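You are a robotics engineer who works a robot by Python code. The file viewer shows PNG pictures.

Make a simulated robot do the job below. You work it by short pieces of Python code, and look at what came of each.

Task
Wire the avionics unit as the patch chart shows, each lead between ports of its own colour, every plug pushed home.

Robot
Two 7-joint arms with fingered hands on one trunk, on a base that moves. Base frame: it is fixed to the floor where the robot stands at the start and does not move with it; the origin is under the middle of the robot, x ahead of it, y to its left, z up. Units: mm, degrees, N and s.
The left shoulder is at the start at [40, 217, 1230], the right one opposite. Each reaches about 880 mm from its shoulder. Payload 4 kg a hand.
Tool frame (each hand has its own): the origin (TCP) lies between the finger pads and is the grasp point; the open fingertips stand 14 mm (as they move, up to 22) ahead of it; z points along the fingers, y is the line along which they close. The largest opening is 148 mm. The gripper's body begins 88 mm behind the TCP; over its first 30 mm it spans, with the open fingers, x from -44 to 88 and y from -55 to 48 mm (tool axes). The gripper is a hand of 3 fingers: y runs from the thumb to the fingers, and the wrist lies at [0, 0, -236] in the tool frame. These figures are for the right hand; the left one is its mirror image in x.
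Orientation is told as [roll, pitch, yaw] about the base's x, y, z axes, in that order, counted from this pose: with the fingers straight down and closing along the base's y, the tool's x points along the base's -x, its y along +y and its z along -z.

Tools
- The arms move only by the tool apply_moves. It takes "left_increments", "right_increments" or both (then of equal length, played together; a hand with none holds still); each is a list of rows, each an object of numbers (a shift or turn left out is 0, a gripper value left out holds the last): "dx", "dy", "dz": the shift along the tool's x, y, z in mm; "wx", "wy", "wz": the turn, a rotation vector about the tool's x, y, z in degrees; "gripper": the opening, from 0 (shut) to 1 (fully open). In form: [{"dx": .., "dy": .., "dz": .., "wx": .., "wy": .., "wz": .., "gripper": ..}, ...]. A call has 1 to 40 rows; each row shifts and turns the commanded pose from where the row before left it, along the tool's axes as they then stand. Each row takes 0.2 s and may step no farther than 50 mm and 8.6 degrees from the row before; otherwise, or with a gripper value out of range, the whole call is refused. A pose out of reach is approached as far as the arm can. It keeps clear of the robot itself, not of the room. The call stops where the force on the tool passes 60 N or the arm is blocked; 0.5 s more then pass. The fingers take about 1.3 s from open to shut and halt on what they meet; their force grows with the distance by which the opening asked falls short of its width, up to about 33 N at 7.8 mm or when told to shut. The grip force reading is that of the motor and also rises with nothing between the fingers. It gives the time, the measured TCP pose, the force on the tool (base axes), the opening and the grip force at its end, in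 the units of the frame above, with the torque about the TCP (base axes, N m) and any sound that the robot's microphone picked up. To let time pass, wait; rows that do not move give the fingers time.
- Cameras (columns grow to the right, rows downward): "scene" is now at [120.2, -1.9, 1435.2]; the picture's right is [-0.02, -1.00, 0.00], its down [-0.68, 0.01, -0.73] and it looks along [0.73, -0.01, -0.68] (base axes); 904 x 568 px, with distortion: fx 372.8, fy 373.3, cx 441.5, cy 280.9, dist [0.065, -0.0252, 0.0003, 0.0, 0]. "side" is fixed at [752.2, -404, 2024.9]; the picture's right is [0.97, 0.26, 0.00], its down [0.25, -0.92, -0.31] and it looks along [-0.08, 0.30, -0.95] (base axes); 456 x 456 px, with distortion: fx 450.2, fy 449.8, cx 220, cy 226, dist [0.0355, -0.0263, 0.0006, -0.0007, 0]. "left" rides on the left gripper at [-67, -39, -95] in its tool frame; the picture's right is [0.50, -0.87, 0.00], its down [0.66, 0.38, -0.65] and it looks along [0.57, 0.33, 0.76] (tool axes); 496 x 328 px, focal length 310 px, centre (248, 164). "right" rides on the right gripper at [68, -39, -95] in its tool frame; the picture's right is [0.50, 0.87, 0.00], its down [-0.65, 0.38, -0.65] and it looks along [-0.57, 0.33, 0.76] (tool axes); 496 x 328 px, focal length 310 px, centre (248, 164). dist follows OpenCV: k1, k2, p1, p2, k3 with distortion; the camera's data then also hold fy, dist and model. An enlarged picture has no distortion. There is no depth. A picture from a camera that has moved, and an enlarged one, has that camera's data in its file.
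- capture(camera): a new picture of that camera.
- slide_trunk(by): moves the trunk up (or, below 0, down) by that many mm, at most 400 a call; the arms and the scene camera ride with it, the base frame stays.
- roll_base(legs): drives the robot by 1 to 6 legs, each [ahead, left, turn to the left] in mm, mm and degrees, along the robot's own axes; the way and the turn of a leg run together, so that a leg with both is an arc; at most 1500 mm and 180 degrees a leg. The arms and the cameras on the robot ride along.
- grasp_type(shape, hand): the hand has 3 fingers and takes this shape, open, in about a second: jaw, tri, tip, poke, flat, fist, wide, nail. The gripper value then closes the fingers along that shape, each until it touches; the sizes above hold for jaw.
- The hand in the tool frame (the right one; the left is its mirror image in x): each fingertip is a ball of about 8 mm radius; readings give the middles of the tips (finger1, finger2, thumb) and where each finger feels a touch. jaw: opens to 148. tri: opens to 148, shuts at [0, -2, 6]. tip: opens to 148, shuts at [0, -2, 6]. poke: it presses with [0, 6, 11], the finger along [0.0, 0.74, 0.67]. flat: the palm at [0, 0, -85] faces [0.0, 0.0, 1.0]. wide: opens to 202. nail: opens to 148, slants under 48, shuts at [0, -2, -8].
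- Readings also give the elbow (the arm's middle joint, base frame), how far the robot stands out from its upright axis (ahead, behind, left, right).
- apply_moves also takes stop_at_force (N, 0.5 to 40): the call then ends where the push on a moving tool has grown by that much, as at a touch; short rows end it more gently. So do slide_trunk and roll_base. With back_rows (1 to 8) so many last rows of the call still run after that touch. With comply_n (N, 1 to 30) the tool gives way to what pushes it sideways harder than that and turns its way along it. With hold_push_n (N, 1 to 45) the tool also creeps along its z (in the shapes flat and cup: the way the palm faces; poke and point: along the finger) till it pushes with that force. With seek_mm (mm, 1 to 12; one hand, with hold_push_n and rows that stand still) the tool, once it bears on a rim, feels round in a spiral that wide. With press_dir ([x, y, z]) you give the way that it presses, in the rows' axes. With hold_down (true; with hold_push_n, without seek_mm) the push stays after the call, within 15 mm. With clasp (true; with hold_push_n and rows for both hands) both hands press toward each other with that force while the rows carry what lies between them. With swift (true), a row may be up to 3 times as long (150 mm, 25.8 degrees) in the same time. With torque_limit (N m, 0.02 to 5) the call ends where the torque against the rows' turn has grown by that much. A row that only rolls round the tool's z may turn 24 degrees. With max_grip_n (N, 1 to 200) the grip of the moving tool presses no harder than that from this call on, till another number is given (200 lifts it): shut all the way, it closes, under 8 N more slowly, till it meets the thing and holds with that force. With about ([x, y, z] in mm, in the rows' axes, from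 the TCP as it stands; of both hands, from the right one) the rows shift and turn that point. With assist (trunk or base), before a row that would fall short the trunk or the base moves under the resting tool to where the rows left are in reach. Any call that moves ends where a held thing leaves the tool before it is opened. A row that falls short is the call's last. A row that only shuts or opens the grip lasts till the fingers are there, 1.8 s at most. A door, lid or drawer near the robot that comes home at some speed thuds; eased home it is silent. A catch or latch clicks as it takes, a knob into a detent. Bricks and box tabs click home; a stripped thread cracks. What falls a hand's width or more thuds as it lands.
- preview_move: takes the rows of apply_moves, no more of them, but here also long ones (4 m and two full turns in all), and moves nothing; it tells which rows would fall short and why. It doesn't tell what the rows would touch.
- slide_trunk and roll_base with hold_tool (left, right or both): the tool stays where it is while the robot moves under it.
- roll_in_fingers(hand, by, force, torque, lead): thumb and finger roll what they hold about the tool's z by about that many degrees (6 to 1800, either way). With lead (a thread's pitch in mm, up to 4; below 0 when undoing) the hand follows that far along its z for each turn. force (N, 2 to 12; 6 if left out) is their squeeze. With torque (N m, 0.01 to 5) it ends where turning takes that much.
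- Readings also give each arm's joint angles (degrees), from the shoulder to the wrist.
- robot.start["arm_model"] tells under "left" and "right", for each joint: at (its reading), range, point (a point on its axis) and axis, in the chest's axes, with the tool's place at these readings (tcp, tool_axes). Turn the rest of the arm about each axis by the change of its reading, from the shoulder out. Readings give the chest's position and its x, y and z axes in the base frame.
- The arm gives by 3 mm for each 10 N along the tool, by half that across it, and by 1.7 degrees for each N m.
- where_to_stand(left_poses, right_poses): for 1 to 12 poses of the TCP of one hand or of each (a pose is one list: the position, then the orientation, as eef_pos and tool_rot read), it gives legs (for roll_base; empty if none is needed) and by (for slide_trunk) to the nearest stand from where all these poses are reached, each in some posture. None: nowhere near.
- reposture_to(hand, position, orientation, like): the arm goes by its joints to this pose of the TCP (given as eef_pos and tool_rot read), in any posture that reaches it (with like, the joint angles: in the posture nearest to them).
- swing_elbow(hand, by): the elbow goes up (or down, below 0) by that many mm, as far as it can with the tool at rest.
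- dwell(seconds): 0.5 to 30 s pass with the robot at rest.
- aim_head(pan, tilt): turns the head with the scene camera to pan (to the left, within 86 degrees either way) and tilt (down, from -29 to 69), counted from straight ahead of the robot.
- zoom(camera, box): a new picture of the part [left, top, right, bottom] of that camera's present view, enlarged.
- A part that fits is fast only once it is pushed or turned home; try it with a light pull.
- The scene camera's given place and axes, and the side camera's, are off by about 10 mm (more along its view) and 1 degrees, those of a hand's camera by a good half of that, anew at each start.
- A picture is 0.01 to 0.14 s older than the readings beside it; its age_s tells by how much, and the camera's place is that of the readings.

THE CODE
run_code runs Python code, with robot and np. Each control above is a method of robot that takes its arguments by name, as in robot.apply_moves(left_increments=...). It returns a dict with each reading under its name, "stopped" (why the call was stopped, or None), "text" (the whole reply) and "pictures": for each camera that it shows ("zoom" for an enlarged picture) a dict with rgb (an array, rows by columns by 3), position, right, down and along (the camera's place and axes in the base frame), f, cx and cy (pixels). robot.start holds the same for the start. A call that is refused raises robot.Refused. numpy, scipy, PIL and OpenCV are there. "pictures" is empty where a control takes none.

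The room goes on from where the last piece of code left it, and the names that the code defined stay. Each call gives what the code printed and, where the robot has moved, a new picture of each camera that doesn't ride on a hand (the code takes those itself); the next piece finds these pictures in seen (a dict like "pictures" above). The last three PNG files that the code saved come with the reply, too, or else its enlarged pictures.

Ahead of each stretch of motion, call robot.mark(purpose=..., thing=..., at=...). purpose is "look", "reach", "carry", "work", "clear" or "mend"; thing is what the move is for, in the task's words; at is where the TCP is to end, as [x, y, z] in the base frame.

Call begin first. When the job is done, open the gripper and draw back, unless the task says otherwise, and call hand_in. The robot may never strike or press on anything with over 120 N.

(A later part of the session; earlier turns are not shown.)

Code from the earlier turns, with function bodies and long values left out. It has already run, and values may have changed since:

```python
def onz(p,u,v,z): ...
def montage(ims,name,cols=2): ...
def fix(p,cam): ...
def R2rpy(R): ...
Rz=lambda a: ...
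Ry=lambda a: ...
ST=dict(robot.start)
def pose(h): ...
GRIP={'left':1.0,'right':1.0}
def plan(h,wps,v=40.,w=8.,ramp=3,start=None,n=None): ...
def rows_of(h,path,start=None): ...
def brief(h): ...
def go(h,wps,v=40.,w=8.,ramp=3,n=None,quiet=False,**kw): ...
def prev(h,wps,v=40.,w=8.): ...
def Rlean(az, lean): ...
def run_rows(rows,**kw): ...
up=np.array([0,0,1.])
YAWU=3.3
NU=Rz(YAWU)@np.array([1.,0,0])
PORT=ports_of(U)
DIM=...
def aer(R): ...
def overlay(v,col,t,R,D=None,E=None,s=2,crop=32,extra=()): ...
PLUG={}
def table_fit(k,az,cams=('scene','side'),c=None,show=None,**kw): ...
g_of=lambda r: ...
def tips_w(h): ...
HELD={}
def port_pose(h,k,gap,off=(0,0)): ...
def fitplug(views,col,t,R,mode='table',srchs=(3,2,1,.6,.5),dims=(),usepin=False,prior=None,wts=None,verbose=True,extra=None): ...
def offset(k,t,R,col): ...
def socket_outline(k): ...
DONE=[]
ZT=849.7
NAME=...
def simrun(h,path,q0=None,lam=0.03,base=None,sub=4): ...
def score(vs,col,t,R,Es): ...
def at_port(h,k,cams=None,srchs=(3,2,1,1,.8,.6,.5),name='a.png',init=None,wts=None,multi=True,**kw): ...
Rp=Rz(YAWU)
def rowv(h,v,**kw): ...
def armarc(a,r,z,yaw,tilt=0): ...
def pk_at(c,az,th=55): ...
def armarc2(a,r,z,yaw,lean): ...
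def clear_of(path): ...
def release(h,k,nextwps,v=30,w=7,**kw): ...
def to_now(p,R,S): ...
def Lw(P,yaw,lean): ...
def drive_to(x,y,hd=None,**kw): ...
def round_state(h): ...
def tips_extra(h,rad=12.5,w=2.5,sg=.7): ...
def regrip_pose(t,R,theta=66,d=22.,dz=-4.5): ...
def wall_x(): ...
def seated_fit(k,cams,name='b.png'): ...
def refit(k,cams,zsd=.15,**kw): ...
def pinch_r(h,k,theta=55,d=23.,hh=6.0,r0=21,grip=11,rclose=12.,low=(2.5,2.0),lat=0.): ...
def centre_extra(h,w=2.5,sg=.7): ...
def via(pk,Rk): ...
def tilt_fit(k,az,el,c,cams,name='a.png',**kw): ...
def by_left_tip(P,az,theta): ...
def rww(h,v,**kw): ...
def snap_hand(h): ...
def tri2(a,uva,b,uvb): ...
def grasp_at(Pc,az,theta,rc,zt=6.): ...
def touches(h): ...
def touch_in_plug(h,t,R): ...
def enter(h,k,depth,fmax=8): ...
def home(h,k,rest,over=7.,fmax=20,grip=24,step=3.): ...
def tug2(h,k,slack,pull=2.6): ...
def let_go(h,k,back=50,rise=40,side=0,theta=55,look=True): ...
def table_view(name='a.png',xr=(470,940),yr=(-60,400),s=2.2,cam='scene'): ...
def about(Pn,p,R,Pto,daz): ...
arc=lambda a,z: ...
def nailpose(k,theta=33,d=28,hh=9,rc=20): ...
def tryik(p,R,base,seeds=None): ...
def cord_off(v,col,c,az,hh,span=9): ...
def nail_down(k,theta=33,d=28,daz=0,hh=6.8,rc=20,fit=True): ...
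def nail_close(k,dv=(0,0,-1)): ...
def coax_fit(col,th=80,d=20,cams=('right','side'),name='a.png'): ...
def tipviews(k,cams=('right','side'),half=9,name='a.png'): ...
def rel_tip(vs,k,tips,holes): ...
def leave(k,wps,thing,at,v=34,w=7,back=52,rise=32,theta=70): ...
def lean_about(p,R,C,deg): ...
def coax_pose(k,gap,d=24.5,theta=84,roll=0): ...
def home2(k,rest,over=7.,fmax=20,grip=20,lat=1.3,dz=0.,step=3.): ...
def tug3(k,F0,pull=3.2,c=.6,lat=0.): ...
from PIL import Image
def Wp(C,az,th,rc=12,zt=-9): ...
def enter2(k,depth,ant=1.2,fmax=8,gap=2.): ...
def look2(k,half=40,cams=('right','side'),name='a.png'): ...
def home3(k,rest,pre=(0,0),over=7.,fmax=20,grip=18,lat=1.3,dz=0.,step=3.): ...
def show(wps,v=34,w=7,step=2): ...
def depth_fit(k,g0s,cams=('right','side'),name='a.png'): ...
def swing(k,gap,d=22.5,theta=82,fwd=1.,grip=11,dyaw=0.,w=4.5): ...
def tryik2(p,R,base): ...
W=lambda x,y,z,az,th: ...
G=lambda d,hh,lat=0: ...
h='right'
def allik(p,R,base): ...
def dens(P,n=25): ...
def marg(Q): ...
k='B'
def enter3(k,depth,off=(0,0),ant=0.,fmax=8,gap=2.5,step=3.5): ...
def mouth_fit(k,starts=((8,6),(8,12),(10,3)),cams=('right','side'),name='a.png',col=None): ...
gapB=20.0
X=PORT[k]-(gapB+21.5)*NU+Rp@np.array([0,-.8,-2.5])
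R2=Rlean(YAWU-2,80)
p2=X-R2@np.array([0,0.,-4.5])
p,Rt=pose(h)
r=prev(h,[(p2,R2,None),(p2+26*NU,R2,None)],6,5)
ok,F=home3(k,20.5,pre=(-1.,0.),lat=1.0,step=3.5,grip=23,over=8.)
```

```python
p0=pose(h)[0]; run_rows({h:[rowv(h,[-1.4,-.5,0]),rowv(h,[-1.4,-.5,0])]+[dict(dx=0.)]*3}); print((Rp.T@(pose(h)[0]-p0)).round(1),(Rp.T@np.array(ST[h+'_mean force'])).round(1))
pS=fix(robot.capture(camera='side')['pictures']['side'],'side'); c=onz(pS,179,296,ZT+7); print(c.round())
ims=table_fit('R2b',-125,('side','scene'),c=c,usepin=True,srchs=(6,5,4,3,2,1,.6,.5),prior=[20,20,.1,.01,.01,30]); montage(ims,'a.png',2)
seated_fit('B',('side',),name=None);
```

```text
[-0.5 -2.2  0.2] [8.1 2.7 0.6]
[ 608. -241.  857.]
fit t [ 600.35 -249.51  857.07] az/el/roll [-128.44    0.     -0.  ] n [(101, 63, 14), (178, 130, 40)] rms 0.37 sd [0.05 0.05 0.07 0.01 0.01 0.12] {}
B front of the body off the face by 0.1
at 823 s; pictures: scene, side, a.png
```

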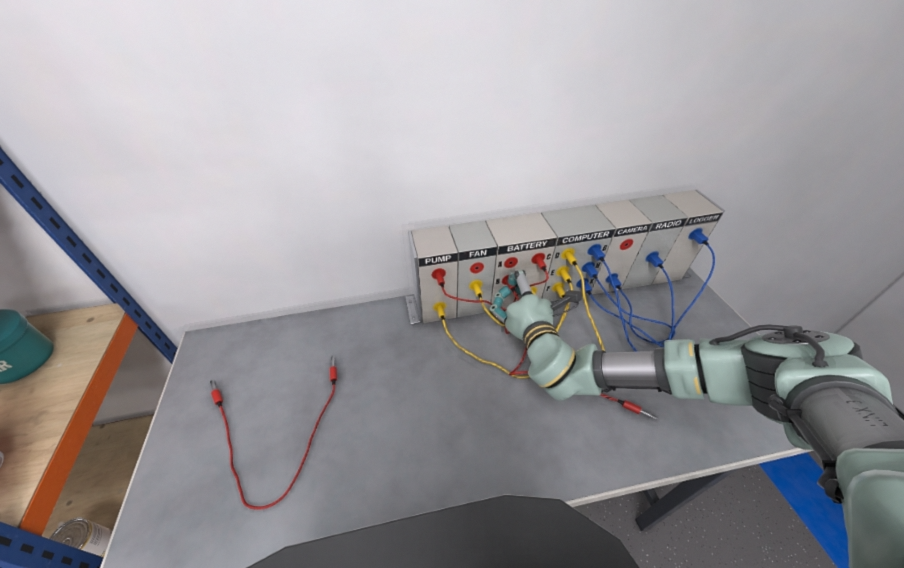

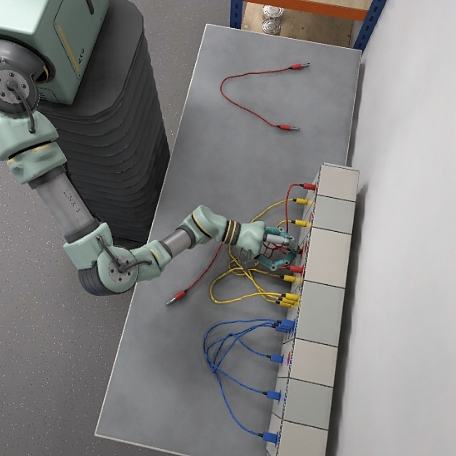

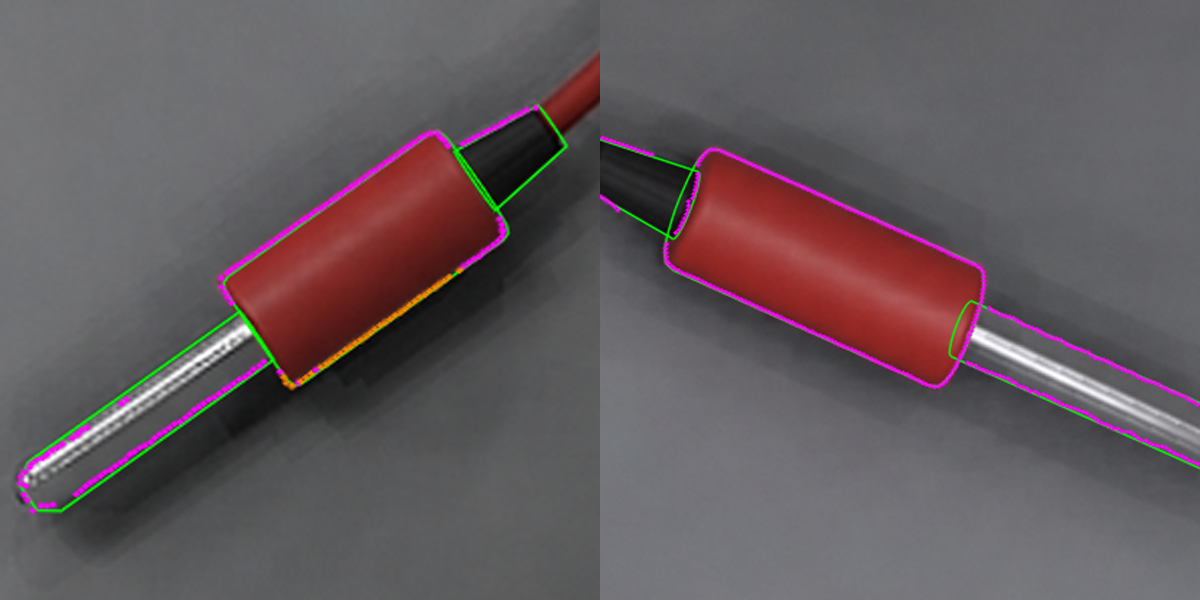

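```python
DONE.append('B'); k='R2b'
gp,gR=nailpose(k,d=26.5); hov=gp+[0,0,36]; p,R=pose(h); az0=np.degrees(np.arctan2(R[1,2],R[0,2]))
wl=[W(755,-100,1030,-22,56),W(690,-160,1010,-72,42),(hov+[10,12,34],Rlean(-120,34),g_of(27)),(hov,gR,None)]
full=[(p-22*NU+6*up,R,None),(p-52*NU+36*up,Rlean(az0,70),None)]+wl
path=plan(h,full+[(gp,gR,None)],34,7); Q,Er,El=simrun(h,path)
for q,e,el in list(zip(Q,Er,El))[::3]: print(q.round(),round(e,1),el.round())
print(Q[-1].round(),El[-1].round())
Cg=PORT['CAMr']-(29.2+12+21)*NU
w3=[Wp([618,-228,884],-126,37),Wp([650,-255,945],-98,44),Wp([712,-300,1005],-52,52),Wp([780,-328,1015],-10,55),Wp(Cg,3.6,55)]
path2=plan(h,w3,32,7.6,start=(gp,gR)); Q2,Er2,El2=simrun(h,path2,q0=Q[-1]); print(len(path2))
for q,e,el in list(zip(Q2,Er2,El2))[::3]: print(q.round(),round(e,1),el.round())
print(Q2[-1].round())
r=prev(h,full,34,7)
```

```text
[ 50.  44. -96.  91. -21. -69. -41.] 0.0 [ 490. -272. 1144.]
[ 56.  52. -95. 114.   4. -78. -56.] 0.0 [ 479. -312. 1187.]
[  55.   49.  -82.  125.   40. -114.  -47.] 0.0 [ 490. -300. 1182.]
[  50.   43.  -70.  124.   73. -149.  -20.] 0.0 [ 498. -271. 1153.]
[  65.   43.  -85.  119.  107. -163.   21.] 0.0 [ 534. -267. 1209.]
[  72.   43.  -94.  112.  119. -157.   36.] 0.0 [ 544. -269. 1240.]
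[  70.   46.  -94.  106.  122. -149.   43.] 0.0 [ 531. -283. 1235.]
[  62.   50.  -87.   98.  118. -139.   45.] 0.0 [ 503. -303. 1211.]
[  52.   49.  -81.   87.  107. -128.   39.] 0.0 [ 486. -297. 1172.]
[  51.   48.  -81.   86.  106. -127.   38.] [ 485. -294. 1167.]
21
[  53.   48.  -82.   87.  108. -129.   39.] 0.0 [ 490. -292. 1170.]
[  61.   48.  -90.   93.  114. -144.   41.] 0.0 [ 509. -290. 1198.]
[  60.   52.  -86.  103.  102. -148.   25.] 0.0 [ 491. -312. 1206.]
[  55.   59.  -80.  112.   77. -137.   -5.] 0.0 [ 456. -341. 1211.]
[  56.   68.  -83.  115.   49. -106.  -38.] 0.0 [ 418. -372. 1238.]
[ 57.  76. -86. 111.  29. -67. -66.] 0.0 [ 378. -395. 1268.]
[ 62.  75. -91.  93.  25. -27. -97.] 0.0 [ 388. -392. 1272.]
[  69.   72.  -98.   84.   30.  -15. -110.]
25 rows: every row is in reach
right fingertips at the last pose, as now bent (base frame): [[601.0, -228.0, 898.0], [619.0, -239.0, 896.0], [600.0, -245.0, 907.0]]
at 823 s; pictures: scene, side
```

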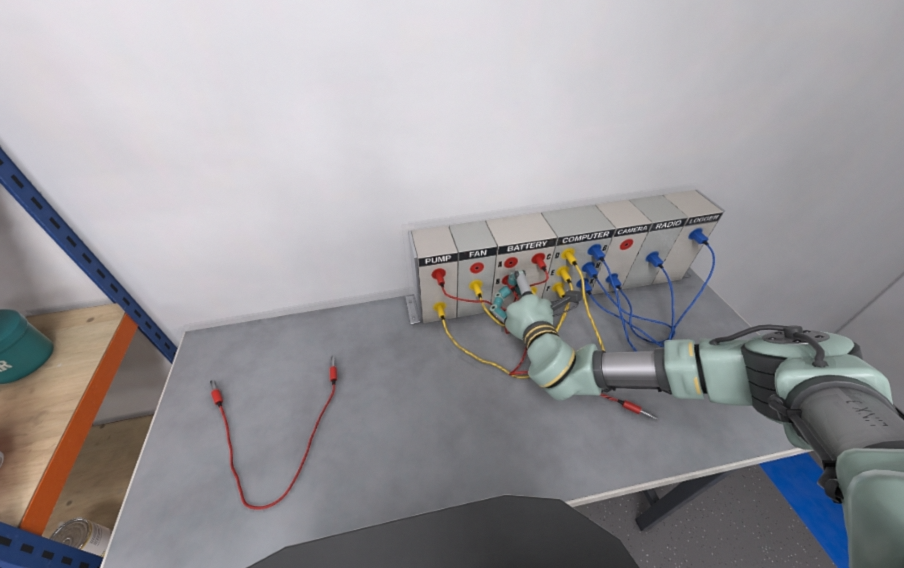

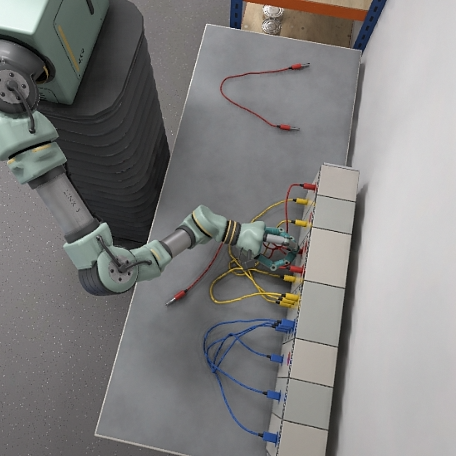

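```python
leave('B',[W(775,-92,1022,-4,60)],'free plug of the red lead from BATTERY B',hov,v=26,w=6,back=50,rise=36)
wl=[W(735,-150,1025,-20,48),W(672,-212,985,-62,34),(hov+[6,5,32],Rlean(-116,32),g_of(27)),(hov,gR,None)]
show(wl,34,7,2)
r=robot.capture(camera='right'); im=Image.fromarray(r['pictures']['right']['rgb']); im.resize((992,656),Image.LANCZOS).save('a.png')
ims=refit('R2b',('side','scene'),usepin=True,zsd=.1)
```

```text
right t 826.8 pos [ 769.8  -92.5 1021.3] rpy [-59.9   0.2  85.9] F [-0.2  0.   0.3] M [-0.02  0.01 -0.05] open 32.8 gf 0.1
   q [ 59.  56. -91. 125.  25. -90. -59.] elbow [ 472. -332. 1209.] tips [[20.7, 12.2, -8.6], [-20.9, 12.1, -8.3], [0.5, -24.5, -7.8]] {}
[ 59.  56. -91. 125.  27. -90. -59.] 0.0 [ 468. -331. 1214.]
[ 61.  58. -88. 127.  40. -98. -55.] 0.0 [ 463. -339. 1225.]
[  62.   59.  -85.  128.   57. -109.  -46.] 0.0 [ 462. -343. 1233.]
[  63.   59.  -84.  126.   70. -118.  -33.] 0.0 [ 465. -342. 1235.]
[  63.   58.  -84.  123.   80. -124.  -20.] 0.0 [ 469. -339. 1234.]
[  64.   57.  -86.  119.   89. -129.   -6.] 0.0 [ 475. -333. 1233.]
[  65.   55.  -89.  115.   97. -132.    9.] 0.0 [ 483. -327. 1233.]
[  66.   54.  -91.  111.  104. -133.   21.] 0.0 [ 490. -322. 1234.]
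[  66.   53.  -93.  106.  108. -131.   30.] 0.0 [ 493. -318. 1233.]
[  65.   53.  -93.  100.  111. -128.   36.] 0.0 [ 495. -314. 1226.]
[  63.   51.  -93.   92.  112. -124.   39.] 0.0 [ 497. -306. 1212.]
[  62.   50.  -93.   91.  112. -124.   39.] 0.0
fit t [ 600.27 -247.99  857.09] az/el/roll [-122.21    0.      0.  ] n [(101, 56, 15), (178, 126, 52)] rms 0.35 sd [0.05 0.05 0.07 0.01 0.01 0.12] {}
at 827 s; pictures: scene, side, a.png
```

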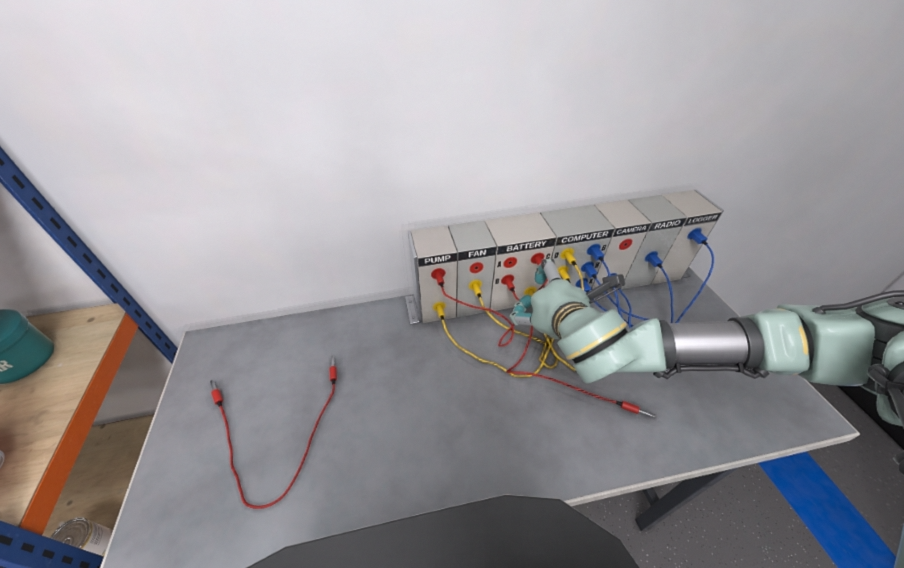

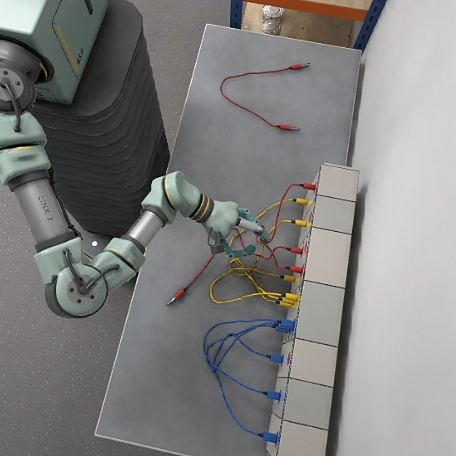

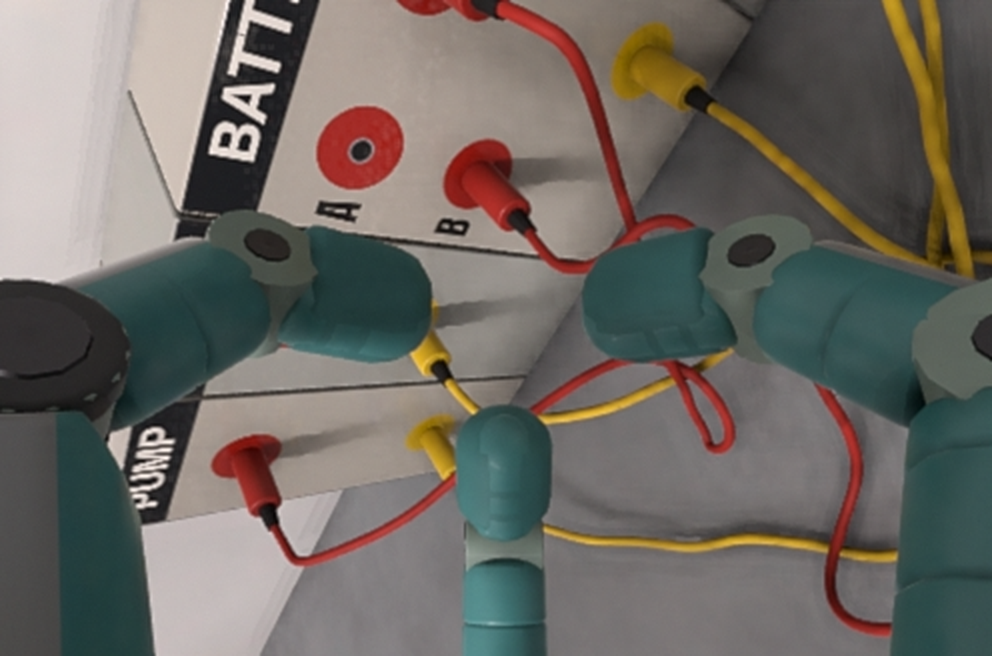

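```python
gp,gR=nailpose(k,d=26.5); hov=gp+[0,0,36]
wl=[W(735,-150,1025,-20,48),W(672,-212,985,-62,34),(hov+[6,5,32],Rlean(-112,32),g_of(27)),(hov,gR,None)]
r=prev(h,wl,34,7)
if 'every row is in reach' in r:
    robot.mark(purpose='reach',thing='free plug of the red lead from BATTERY B',at=gp.round().tolist())
    go(h,wl,v=34,w=7)
    ims=refit(k,(h,),usepin=True,zsd=.05); montage(ims,'a.png',1)
    table_view('b.png',xr=(540,900),yr=(-380,120),s=2,cam='side')
```

```text
21 rows: every row is in reach
right fingertips at the last pose, as now bent (base frame): [[598.0, -213.0, 894.0], [634.0, -236.0, 894.0], [600.0, -250.0, 913.0]]
right t 831.4 pos [ 608.  -235.1  894.1] rpy [-33.1   0.1 -32.2] F [-0.9 -0.2 -0.4] M [ 0.01 -0.02  0.01] open 36.4 gf 0.1
   q [  62.   51.  -93.   96.  109. -125.   39.] elbow [ 497. -310. 1207.] tips [[22.2, 13.3, -8.2], [-23.6, 13.4, -8.3], [-0.1, -25.8, -9.1]] {}
fit t [ 601.17 -247.44  856.72] az/el/roll [-122.45    0.     -0.  ] n [(133, 97, 5)] rms 0.32 sd [0.04 0.04 0.05 0.01 0.01 0.08] {}
at 831 s; pictures: scene, side, a.png, b.png
```

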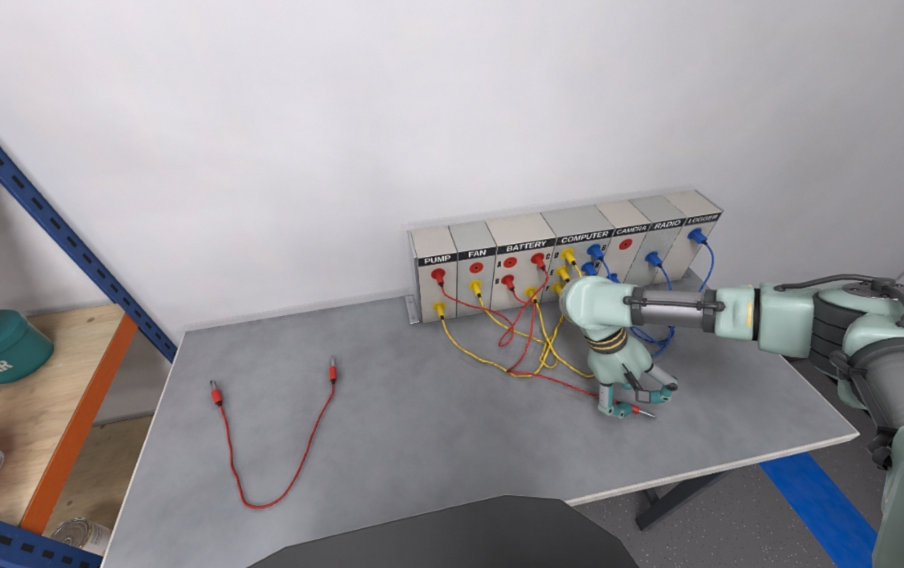

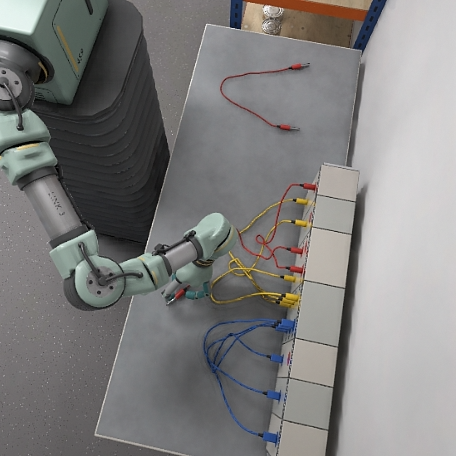

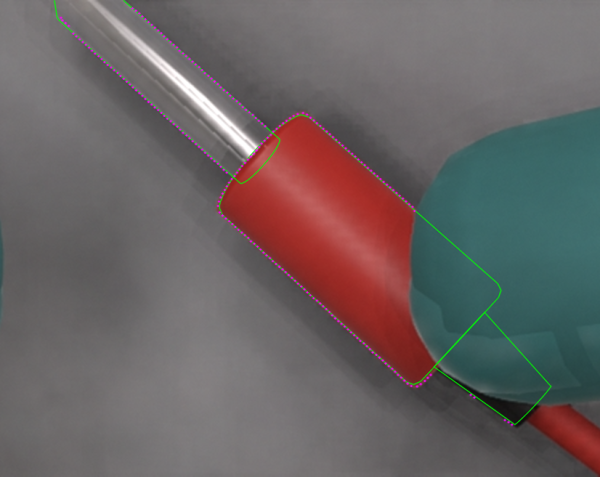

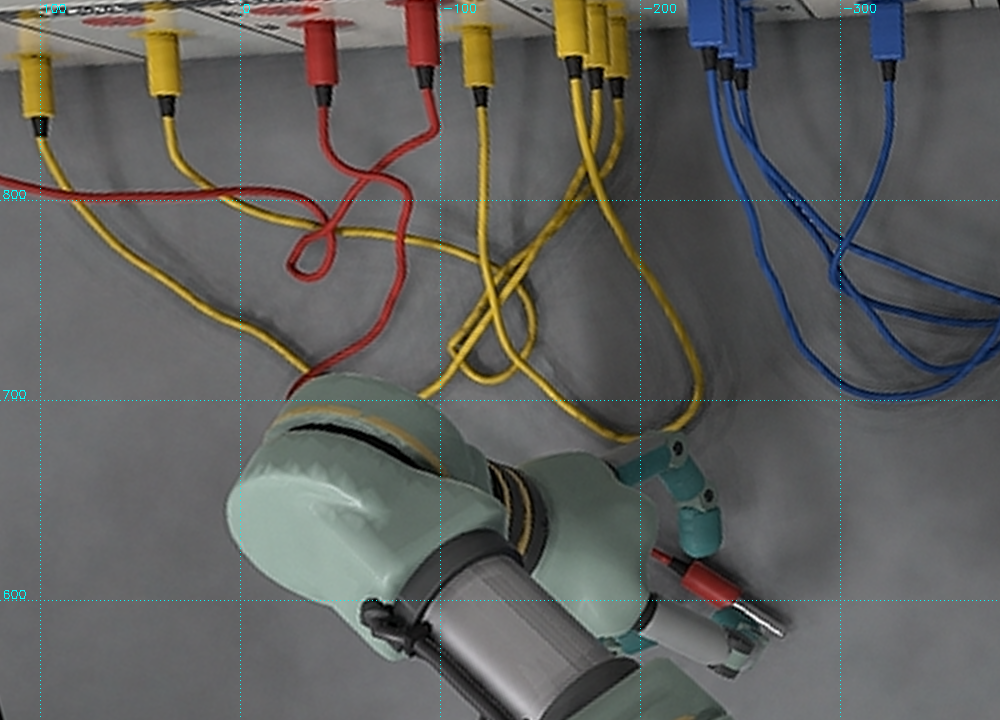

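```python
nail_down(k,d=26.3,fit=False,hh=7.2)
montage(refit(k,(h,),usepin=True,zsd=.05),'a.png',1); t,R=PLUG[k]; tp=(tips_w(h)-t)@R; print(tp.round(1))
```

```text
right t 833.8 pos [ 609.2 -237.5  857.1] rpy [-33.1  -0.2 -32.6] F [-0.7 -1.2  5.7] M [ 0.11 -0.07 -0.01] open 23.2 gf 0.1
   q [  57.   49.  -92.   90.  103. -120.   34.] elbow [ 498. -299. 1185.] tips [[16.9, 9.4, -8.4], [-17.0, 9.0, -8.4], [0.8, -19.9, -8.0]] {'right_touch': [[35.7, 23.1, -7.6], [-34.8, 24.2, -8.0], None]}
  tip [16.9, 9.4, -8.4] h 9.2 touch offset ([18.8, 13.7, 0.8], 'h', np.float64(1.0))
  tip [-17.0, 9.0, -8.4] h 9.6 touch offset ([-17.8, 15.2, 0.4], 'h', np.float64(1.0))
  tip [0.8, -19.9, -8.0] h 25.0 touch offset None
tips in plug frame [[-25.2, -15.4, 2.2], [-24.8, 18.5, 2.6], [-0.4, 0.5, 17.9]]
fit t [ 601.22 -246.47  856.72] az/el/roll [-122.41    0.      0.  ] n [(117, 61, 18)] rms 0.31 sd [0.05 0.04 0.05 0.01 0.01 0.09] {}
[[-24.4 -14.9   2.2]
 [-23.9  19.    2.6]
 [  0.4   1.   17.9]]
at 834 s; pictures: scene, side, a.png
```

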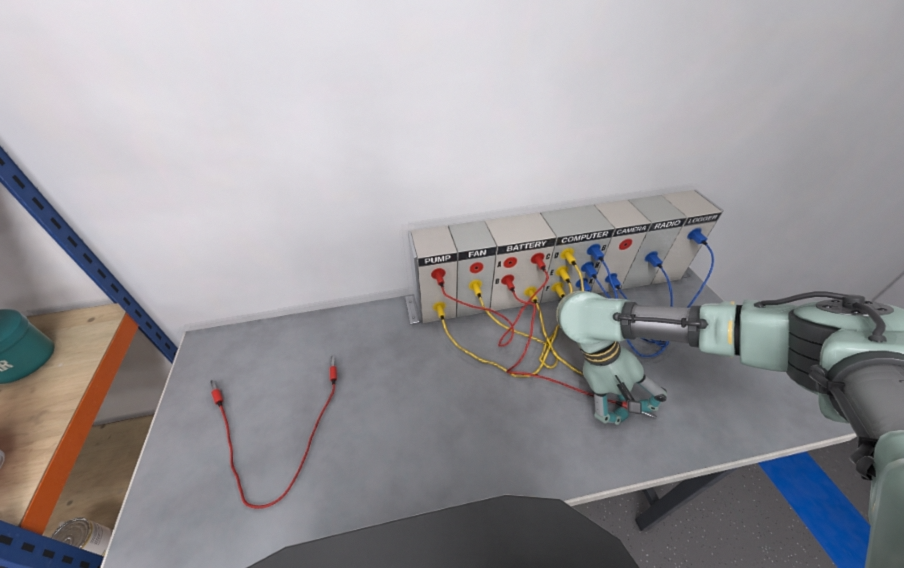

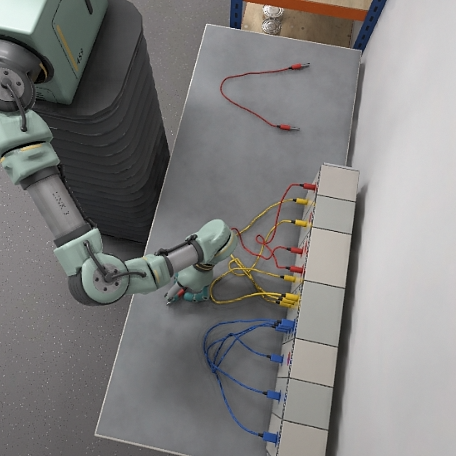

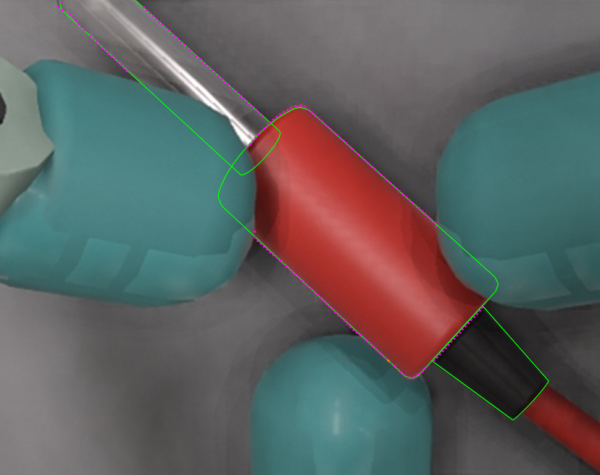

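```python
dv=R@np.array([-1.7,-1.8,0])
nail_close(k,dv=tuple(dv))
Cg=PORT['CAMr']-(29.2+13+22)*NU
w3=[Wp([616,-226,884],-120,37),Wp([648,-250,945],-94,44),Wp([712,-296,1003],-50,52),Wp([780,-326,1012],-10,55),Wp(Cg+[0,0,2],3.6,55)]
r=prev(h,w3,32,7.6); show(w3,32,7.6,4)
r=robot.capture(camera='right'); im=Image.fromarray(r['pictures']['right']['rgb']); im.resize((992,656),Image.LANCZOS).save('a.png')
```

```text
right t 835.3 pos [ 608.2 -234.7  855.4] rpy [-33.3  -0.1 -32.6] F [ 0.3 -0.3  3.2] M [-0.04  0.    0.  ] open 16.6 gf 16.6
   q [  57.   49.  -92.   90.  104. -120.   35.] elbow [ 497. -300. 1184.] tips [[13.1, 6.1, -9.7], [-13.3, 5.9, -10.1], [-0.1, -12.0, -12.5]] {'right_touch': [[7.4, 7.7, -3.6], [-5.9, 6.6, -3.6], [-0.1, -5.5, -4.5]]}
  tip [13.1, 6.1, -9.7] h 10.4 touch offset ([-5.7, 1.6, 6.1], 'h', np.float64(4.5))
  tip [-13.3, 5.9, -10.1] h 10.9 touch offset ([7.4, 0.7, 6.5], 'h', np.float64(5.1))
  tip [-0.1, -12.0, -12.5] h 22.7 touch offset ([0.0, 6.5, 8.0], 'h', np.float64(12.5))
touch in plug frame [[-22.1, -7.8, -2.6], [-21.2, 5.5, -1.9], [-11.6, -0.3, 5.5]]
20 rows: every row is in reach
right fingertips at the last pose, as now bent (base frame): [[830.0, -345.0, 1002.0], [828.0, -319.0, 1002.0], [838.0, -331.0, 1017.0]]
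[  58.   48.  -92.   89.  105. -122.   35.] 0.0 [ 499. -291. 1188.]
[  66.   49.  -98.  100.  106. -138.   31.] 0.0 [ 510. -297. 1222.]
[  65.   58.  -93.  112.   80. -133.   -0.] 0.0 [ 472. -336. 1234.]
[ 66.  69. -96. 115.  43. -94. -42.] 0.0 [ 416. -377. 1263.]
[  69.   77. -100.  101.   20.  -40.  -79.] 0.0 [ 381. -396. 1285.]
[  76.   71. -108.   84.   21.  -13.  -98.] 0.0
at 835 s; pictures: scene, side, a.png
```

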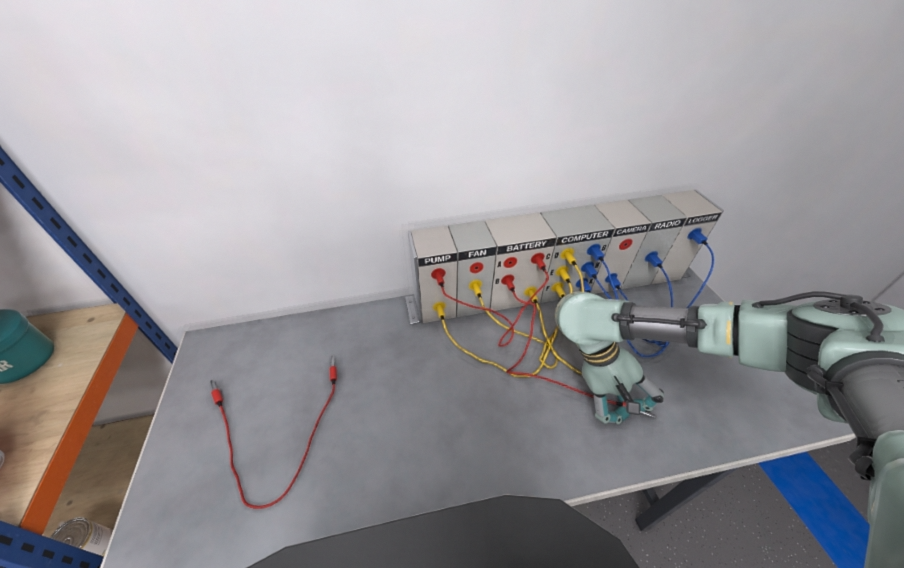

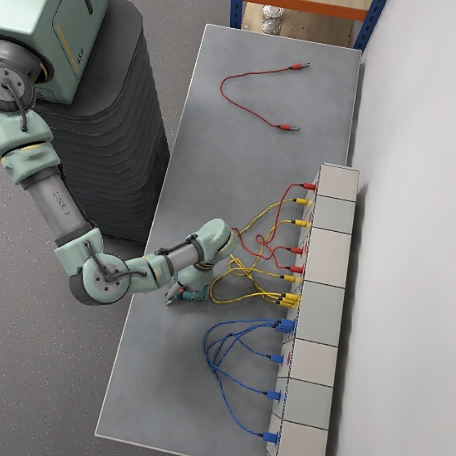

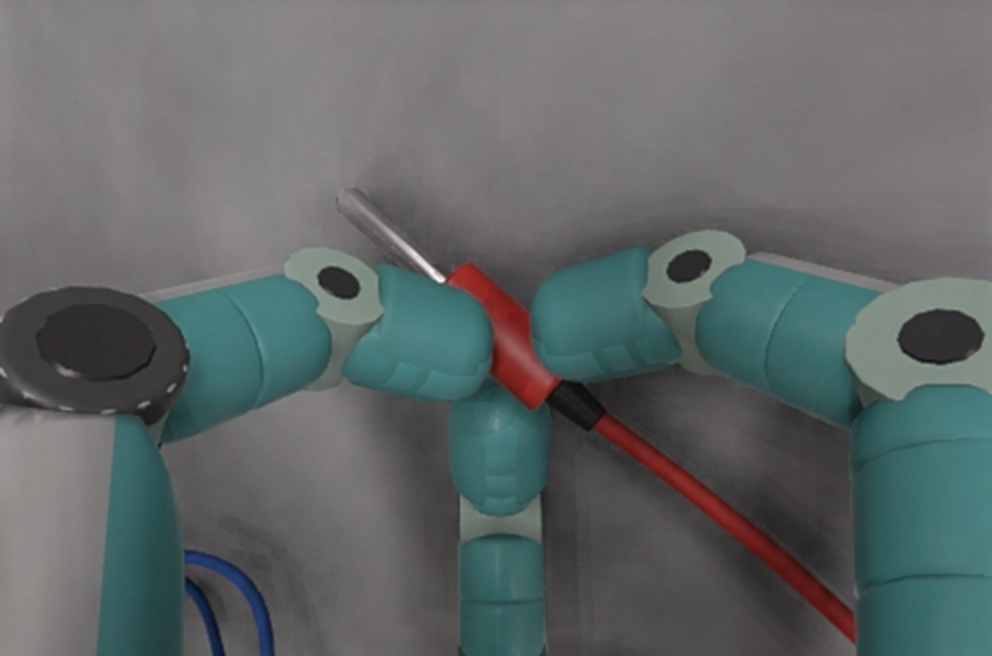

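```python
k='CAMr'
robot.mark(purpose='carry',thing='red plug to the CAMERA port',at=w3[-1][0].round().tolist())
go(h,w3,v=32,w=7.6,ramp=3,max_grip_n=14); touches(h)
t,R=coax_fit('r',th=50,d=18,cams=('right','side'),name=None)
t,R,vs=at_port(h,k)
```

```text
right t 839.9 pos [ 838.  -329.5  999.3] rpy [-54.9  -0.1  93.7] F [0.5 0.5 0.1] M [ 0.   -0.05  0.01] open 15.1 gf 13.8
   q [  73.   72. -105.   86.   22.  -14. -101.] elbow [ 413. -387. 1282.] tips [[13.4, 7.0, -10.4], [-11.9, 7.1, -10.3], [-0.1, -12.8, -8.6]] {'right_touch': [[7.3, 8.4, -6.9], [-6.2, 8.0, -6.7], [1.1, -8.3, -1.8]]}
  tip [13.4, 7.0, -10.4] h 149.8 touch offset ([-6.1, 1.4, 3.5], 'h', np.float64(146.7))
  tip [-11.9, 7.1, -10.3] h 149.7 touch offset ([5.7, 0.9, 3.6], 'h', np.float64(146.9))
  tip [-0.1, -12.8, -8.6] h 165.0 touch offset ([1.2, 4.5, 6.8], 'h', np.float64(157.4))
fit t [ 851.54 -330.46 1002.87] az/el/roll [2.1 6.6 0.2] n [(85, 92, 34), (7, 93, 0)] scores [170, 169, 220, 170, 170]
tips in plug frame [[-25.9, -12.3, -0.3], [-26.6, 13.0, -0.4], [-11.7, 1.6, 13.3]] theta 48.3
axis in tool [ 0.027 -0.665  0.747] front in tool [  1.8 -10.7   9. ]
right [('CAMr', 0.9)] [-0.05 -0.13 -0.04  0.01 -0.    0.  ]
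side [('CAMr', 0.89), ('A', 0.62), ('FANr', 0.49)] [-0.02  0.   -0.01  0.   -0.    0.01]
fit t [ 851.37 -331.33 1004.02] az/el/roll [-0.6 10.1  0.7] n [(83, 93, 36), (7, 52, 0)] scores [177, 177, 178, 181, 177]
tips in plug frame [[-25.3, -12.6, 0.1], [-27.1, 12.6, 0.0], [-11.0, 1.9, 12.8]] theta 44.6
CAMr tip (gap,left,up) [14.12 -4.11  8.67] yaw/pitch/roll [-4.2 10.1  0.7]
at 840 s; pictures: scene, side, a.png
```

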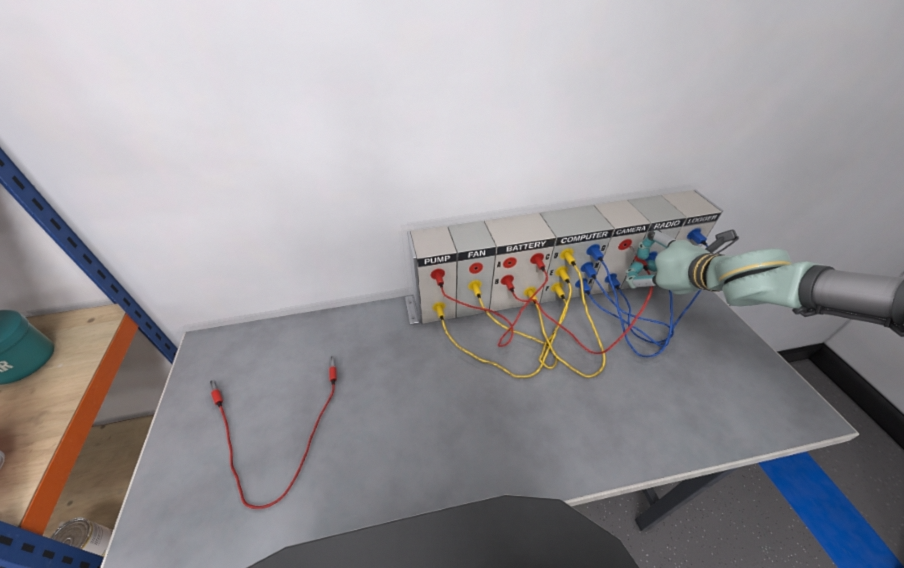

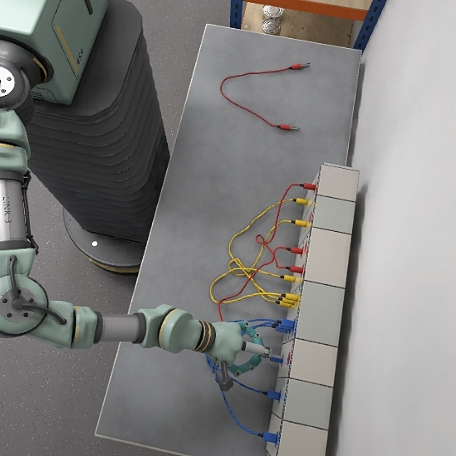

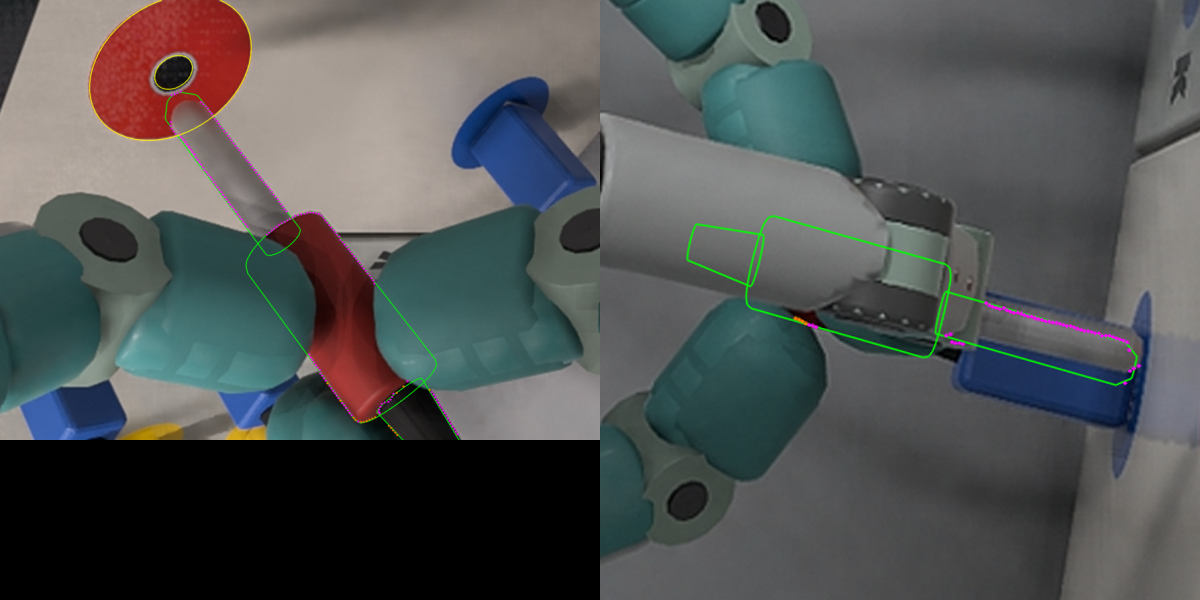

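```python
def multi_fit(k,vs,t,R,col='r',name='a.png',srchs=(1.5,1,1,.8,.6,.5),starts=None):
    res=[]
    for dy,dyaw,dp in starts or [(0,0,0),(1,2.7,-3.5),(1,2,0),(-1,-2,0),(1.5,3,-3),(0,2,-2),(0,-2,2),(.5,1.5,-4)]:
        t0=t+R@np.array([0,dy,-.6*dy]); R0=R@Rz(dyaw)@Ry(-dp)
        out=fitplug(vs,col,t0,R0,mode='free',usepin=True,srchs=srchs,verbose=False)
        if out[3] is None: continue
        s=score(vs,col,out[0],out[1],out[3]); res.append((s,out)); print(round(s),out[0].round(1),aer(out[1]).round(1),[tuple(sum(1 for e in E if e[0]==j) for j in range(3)) for E,_ in out[3]])
    t,R,D,Es=max(res,key=lambda r:r[0])[1]
    montage([overlay(v,col,t,R,D,E[0],s=2,extra=socket_outline(k),crop=30+DIM[col]['PL']/2) for v,E in zip(vs,Es)],name,2)
    p,Rt=pose(h); HELD[h]=(col,Rt.T@(t-p),Rt.T@R)
    print('tips in plug frame',((tips_w(h)-t)@R).round(1).tolist(),'theta',round(90-np.degrees(np.arccos(HELD[h][2][2,0])),1)); offset(k,t,R,col); return t,R
t,R=multi_fit(k,vs,t,R)
```

```text
179 [ 851.4 -331.3 1004. ] [-0.6 10.1  0.7] [(83, 93, 36), (7, 52, 0)]
177 [ 851.4 -331.3 1004. ] [-0.6 10.   0.6] [(83, 93, 35), (6, 52, 0)]
178 [ 851.4 -331.3 1004. ] [-0.5 10.   0.7] [(83, 93, 34), (6, 52, 0)]
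177 [ 851.4 -331.3 1004. ] [-0.6 10.1  0.7] [(83, 93, 34), (6, 52, 0)]
178 [ 851.3 -331.4 1004. ] [-0.6 10.1  0.6] [(83, 93, 34), (6, 53, 0)]
177 [ 851.4 -331.3 1004. ] [-0.6 10.1  0.7] [(83, 93, 34), (6, 52, 0)]
179 [ 851.4 -331.3 1004. ] [-0.6 10.1  0.7] [(83, 93, 36), (7, 52, 0)]
179 [ 851.4 -331.3 1004. ] [-0.6 10.   0.6] [(83, 93, 36), (6, 52, 0)]
tips in plug frame [[-25.3, -12.6, 0.1], [-27.1, 12.6, 0.0], [-11.0, 1.9, 12.8]] theta 44.6
CAMr tip (gap,left,up) [14.12 -4.11  8.66] yaw/pitch/roll [-4.2 10.1  0.7]
at 840 s; pictures: a.png
```

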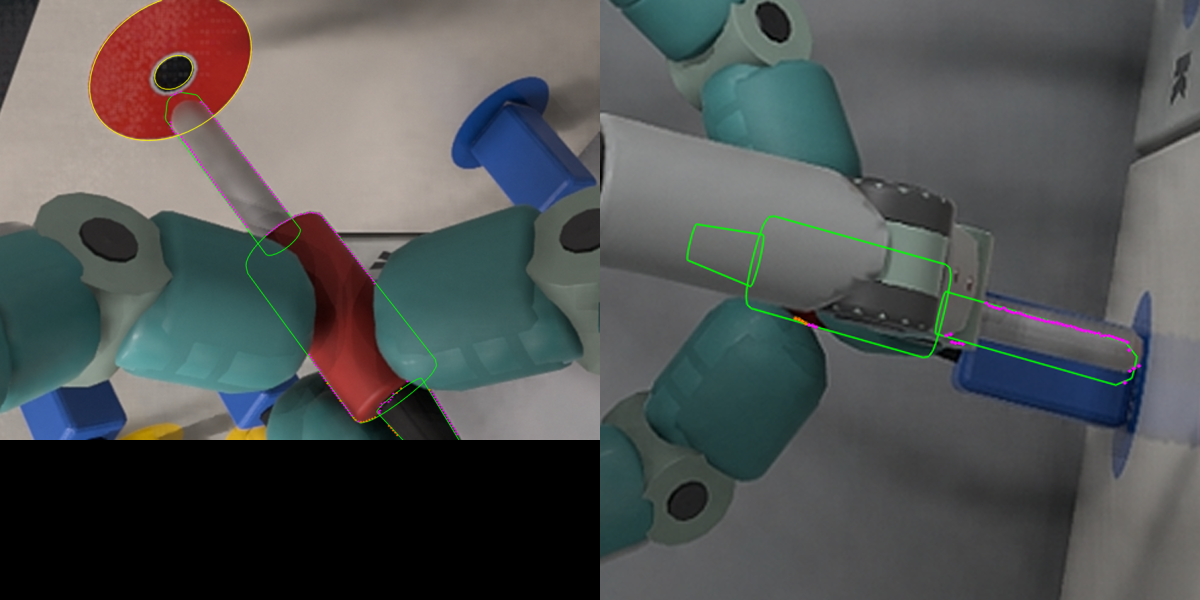

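```python
t,R=multi_fit(k,vs,np.array([851.54,-330.46,1002.87]),Rz(2.1)@Ry(-6.6),srchs=(.6,.6,.5,.5),starts=[(0,0,0),(.3,.5,-.5),(0,1,-1)])
```

```text
232 [ 851.9 -330.4 1002.8] [1.6 7.1 0.1] [(84, 104, 25), (7, 101, 0)]
231 [ 851.9 -330.4 1002.8] [1.6 7.1 0.1] [(84, 104, 25), (7, 102, 0)]
232 [ 851.9 -330.4 1002.8] [1.6 7.1 0. ] [(84, 104, 25), (7, 102, 0)]
tips in plug frame [[-26.1, -12.5, -0.0], [-27.0, 12.8, -0.0], [-11.9, 1.4, 13.5]] theta 47.7
CAMr tip (gap,left,up) [13.27 -2.13  6.  ] yaw/pitch/roll [-2.   7.1  0.1]
at 840 s; pictures: a.png
```

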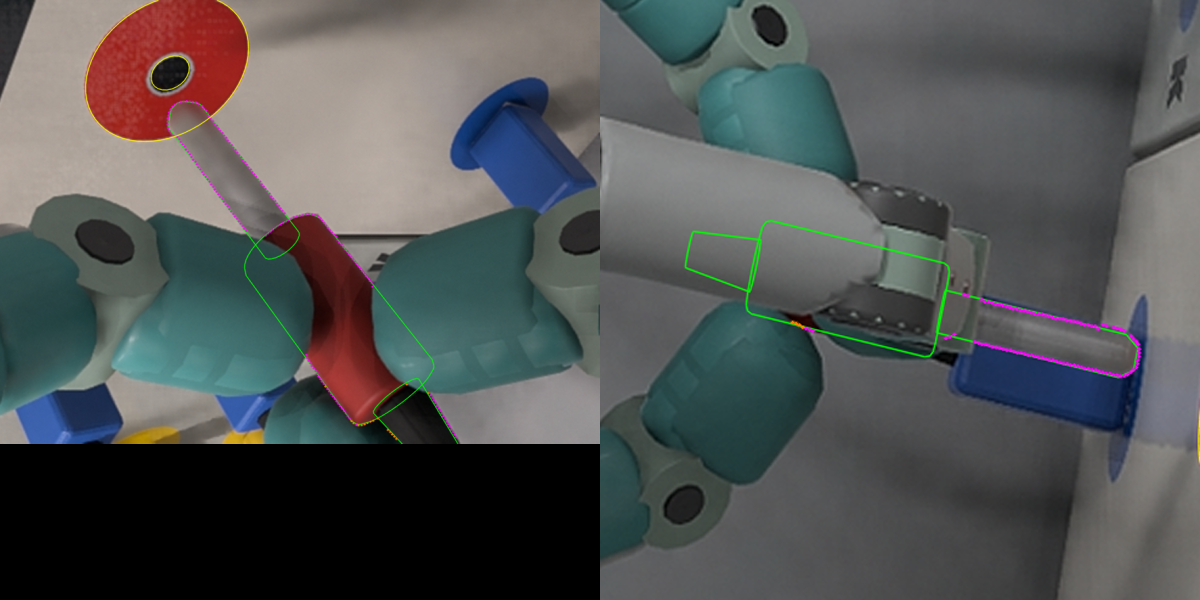

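```python
pp,RR=port_pose(h,k,5); C=pp+RR@np.array([0,0,-4.]); pp,RR=lean_about(pp,RR,C,2.); print(pp.round(1),R2rpy(RR).round(1))
t_=prev(h,[(pp,RR,None),(pp+18*NU,RR,None),(pp+14*NU,Rlean(YAWU,81),None),(pp+36*NU,Rlean(YAWU,81),None)],8,4)
if 'every row is in reach' in t_:
    go(h,[(pp,RR,None)],v=8,w=4,ramp=2); touches(h)
    t,R,vs=at_port(h,k,srchs=(2,1,1,.8,.6,.5))
```

```text
[ 845.7 -328.4  998.8] [-49.8   0.1  95.7]
17 rows: every row is in reach
right fingertips at the last pose, as now bent (base frame): [[875.0, -341.0, 995.0], [873.0, -316.0, 995.0], [878.0, -328.0, 1015.0]]
right t 841.0 pos [ 848.  -330.8 1000. ] rpy [-49.9  -0.2  95.5] F [-0.1  0.4 -0.6] M [-0.02 -0.03 -0.03] open 15.1 gf 14.3
   q [  91.   68. -128.   82.   38.   -9. -111.] elbow [ 443. -376. 1318.] tips [[13.4, 7.0, -10.4], [-11.9, 7.1, -10.3], [-0.1, -12.8, -8.6]] {'right_touch': [[7.5, 7.9, -6.0], [-5.7, 8.1, -6.2], [0.6, -8.4, -2.6]]}
  tip [13.4, 7.0, -10.4] h 151.6 touch offset ([-5.9, 0.9, 4.4], 'h', np.float64(148.1))
  tip [-11.9, 7.1, -10.3] h 151.5 touch offset ([6.2, 1.0, 4.1], 'h', np.float64(148.1))
  tip [-0.1, -12.8, -8.6] h 165.6 touch offset ([0.7, 4.4, 6.0], 'h', np.float64(158.4))
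right [('CAMr', 0.94)] [-0.72 -0.1  -0.1   0.01 -0.03 -0.01]
side [('CAMr', 0.65), ('A', 0.61), ('FANr', 0.49)] [-0.01  0.01 -0.01 -0.   -0.    0.01]
fit t [ 860.87 -329.38 1000.79] az/el/roll [ 3.4  2.6 -0. ] n [(83, 104, 14), (6, 97, 0)] scores [167, 55, 135, 200, 239]
tips in plug frame [[-24.9, -14.5, 1.7], [-25.8, 10.8, 1.7], [-10.6, -0.5, 15.0]] theta 47.2
CAMr tip (gap,left,up) [ 4.02 -0.75  1.68] yaw/pitch/roll [-0.2  2.6 -0. ]
at 841 s; pictures: scene, side, a.png
```

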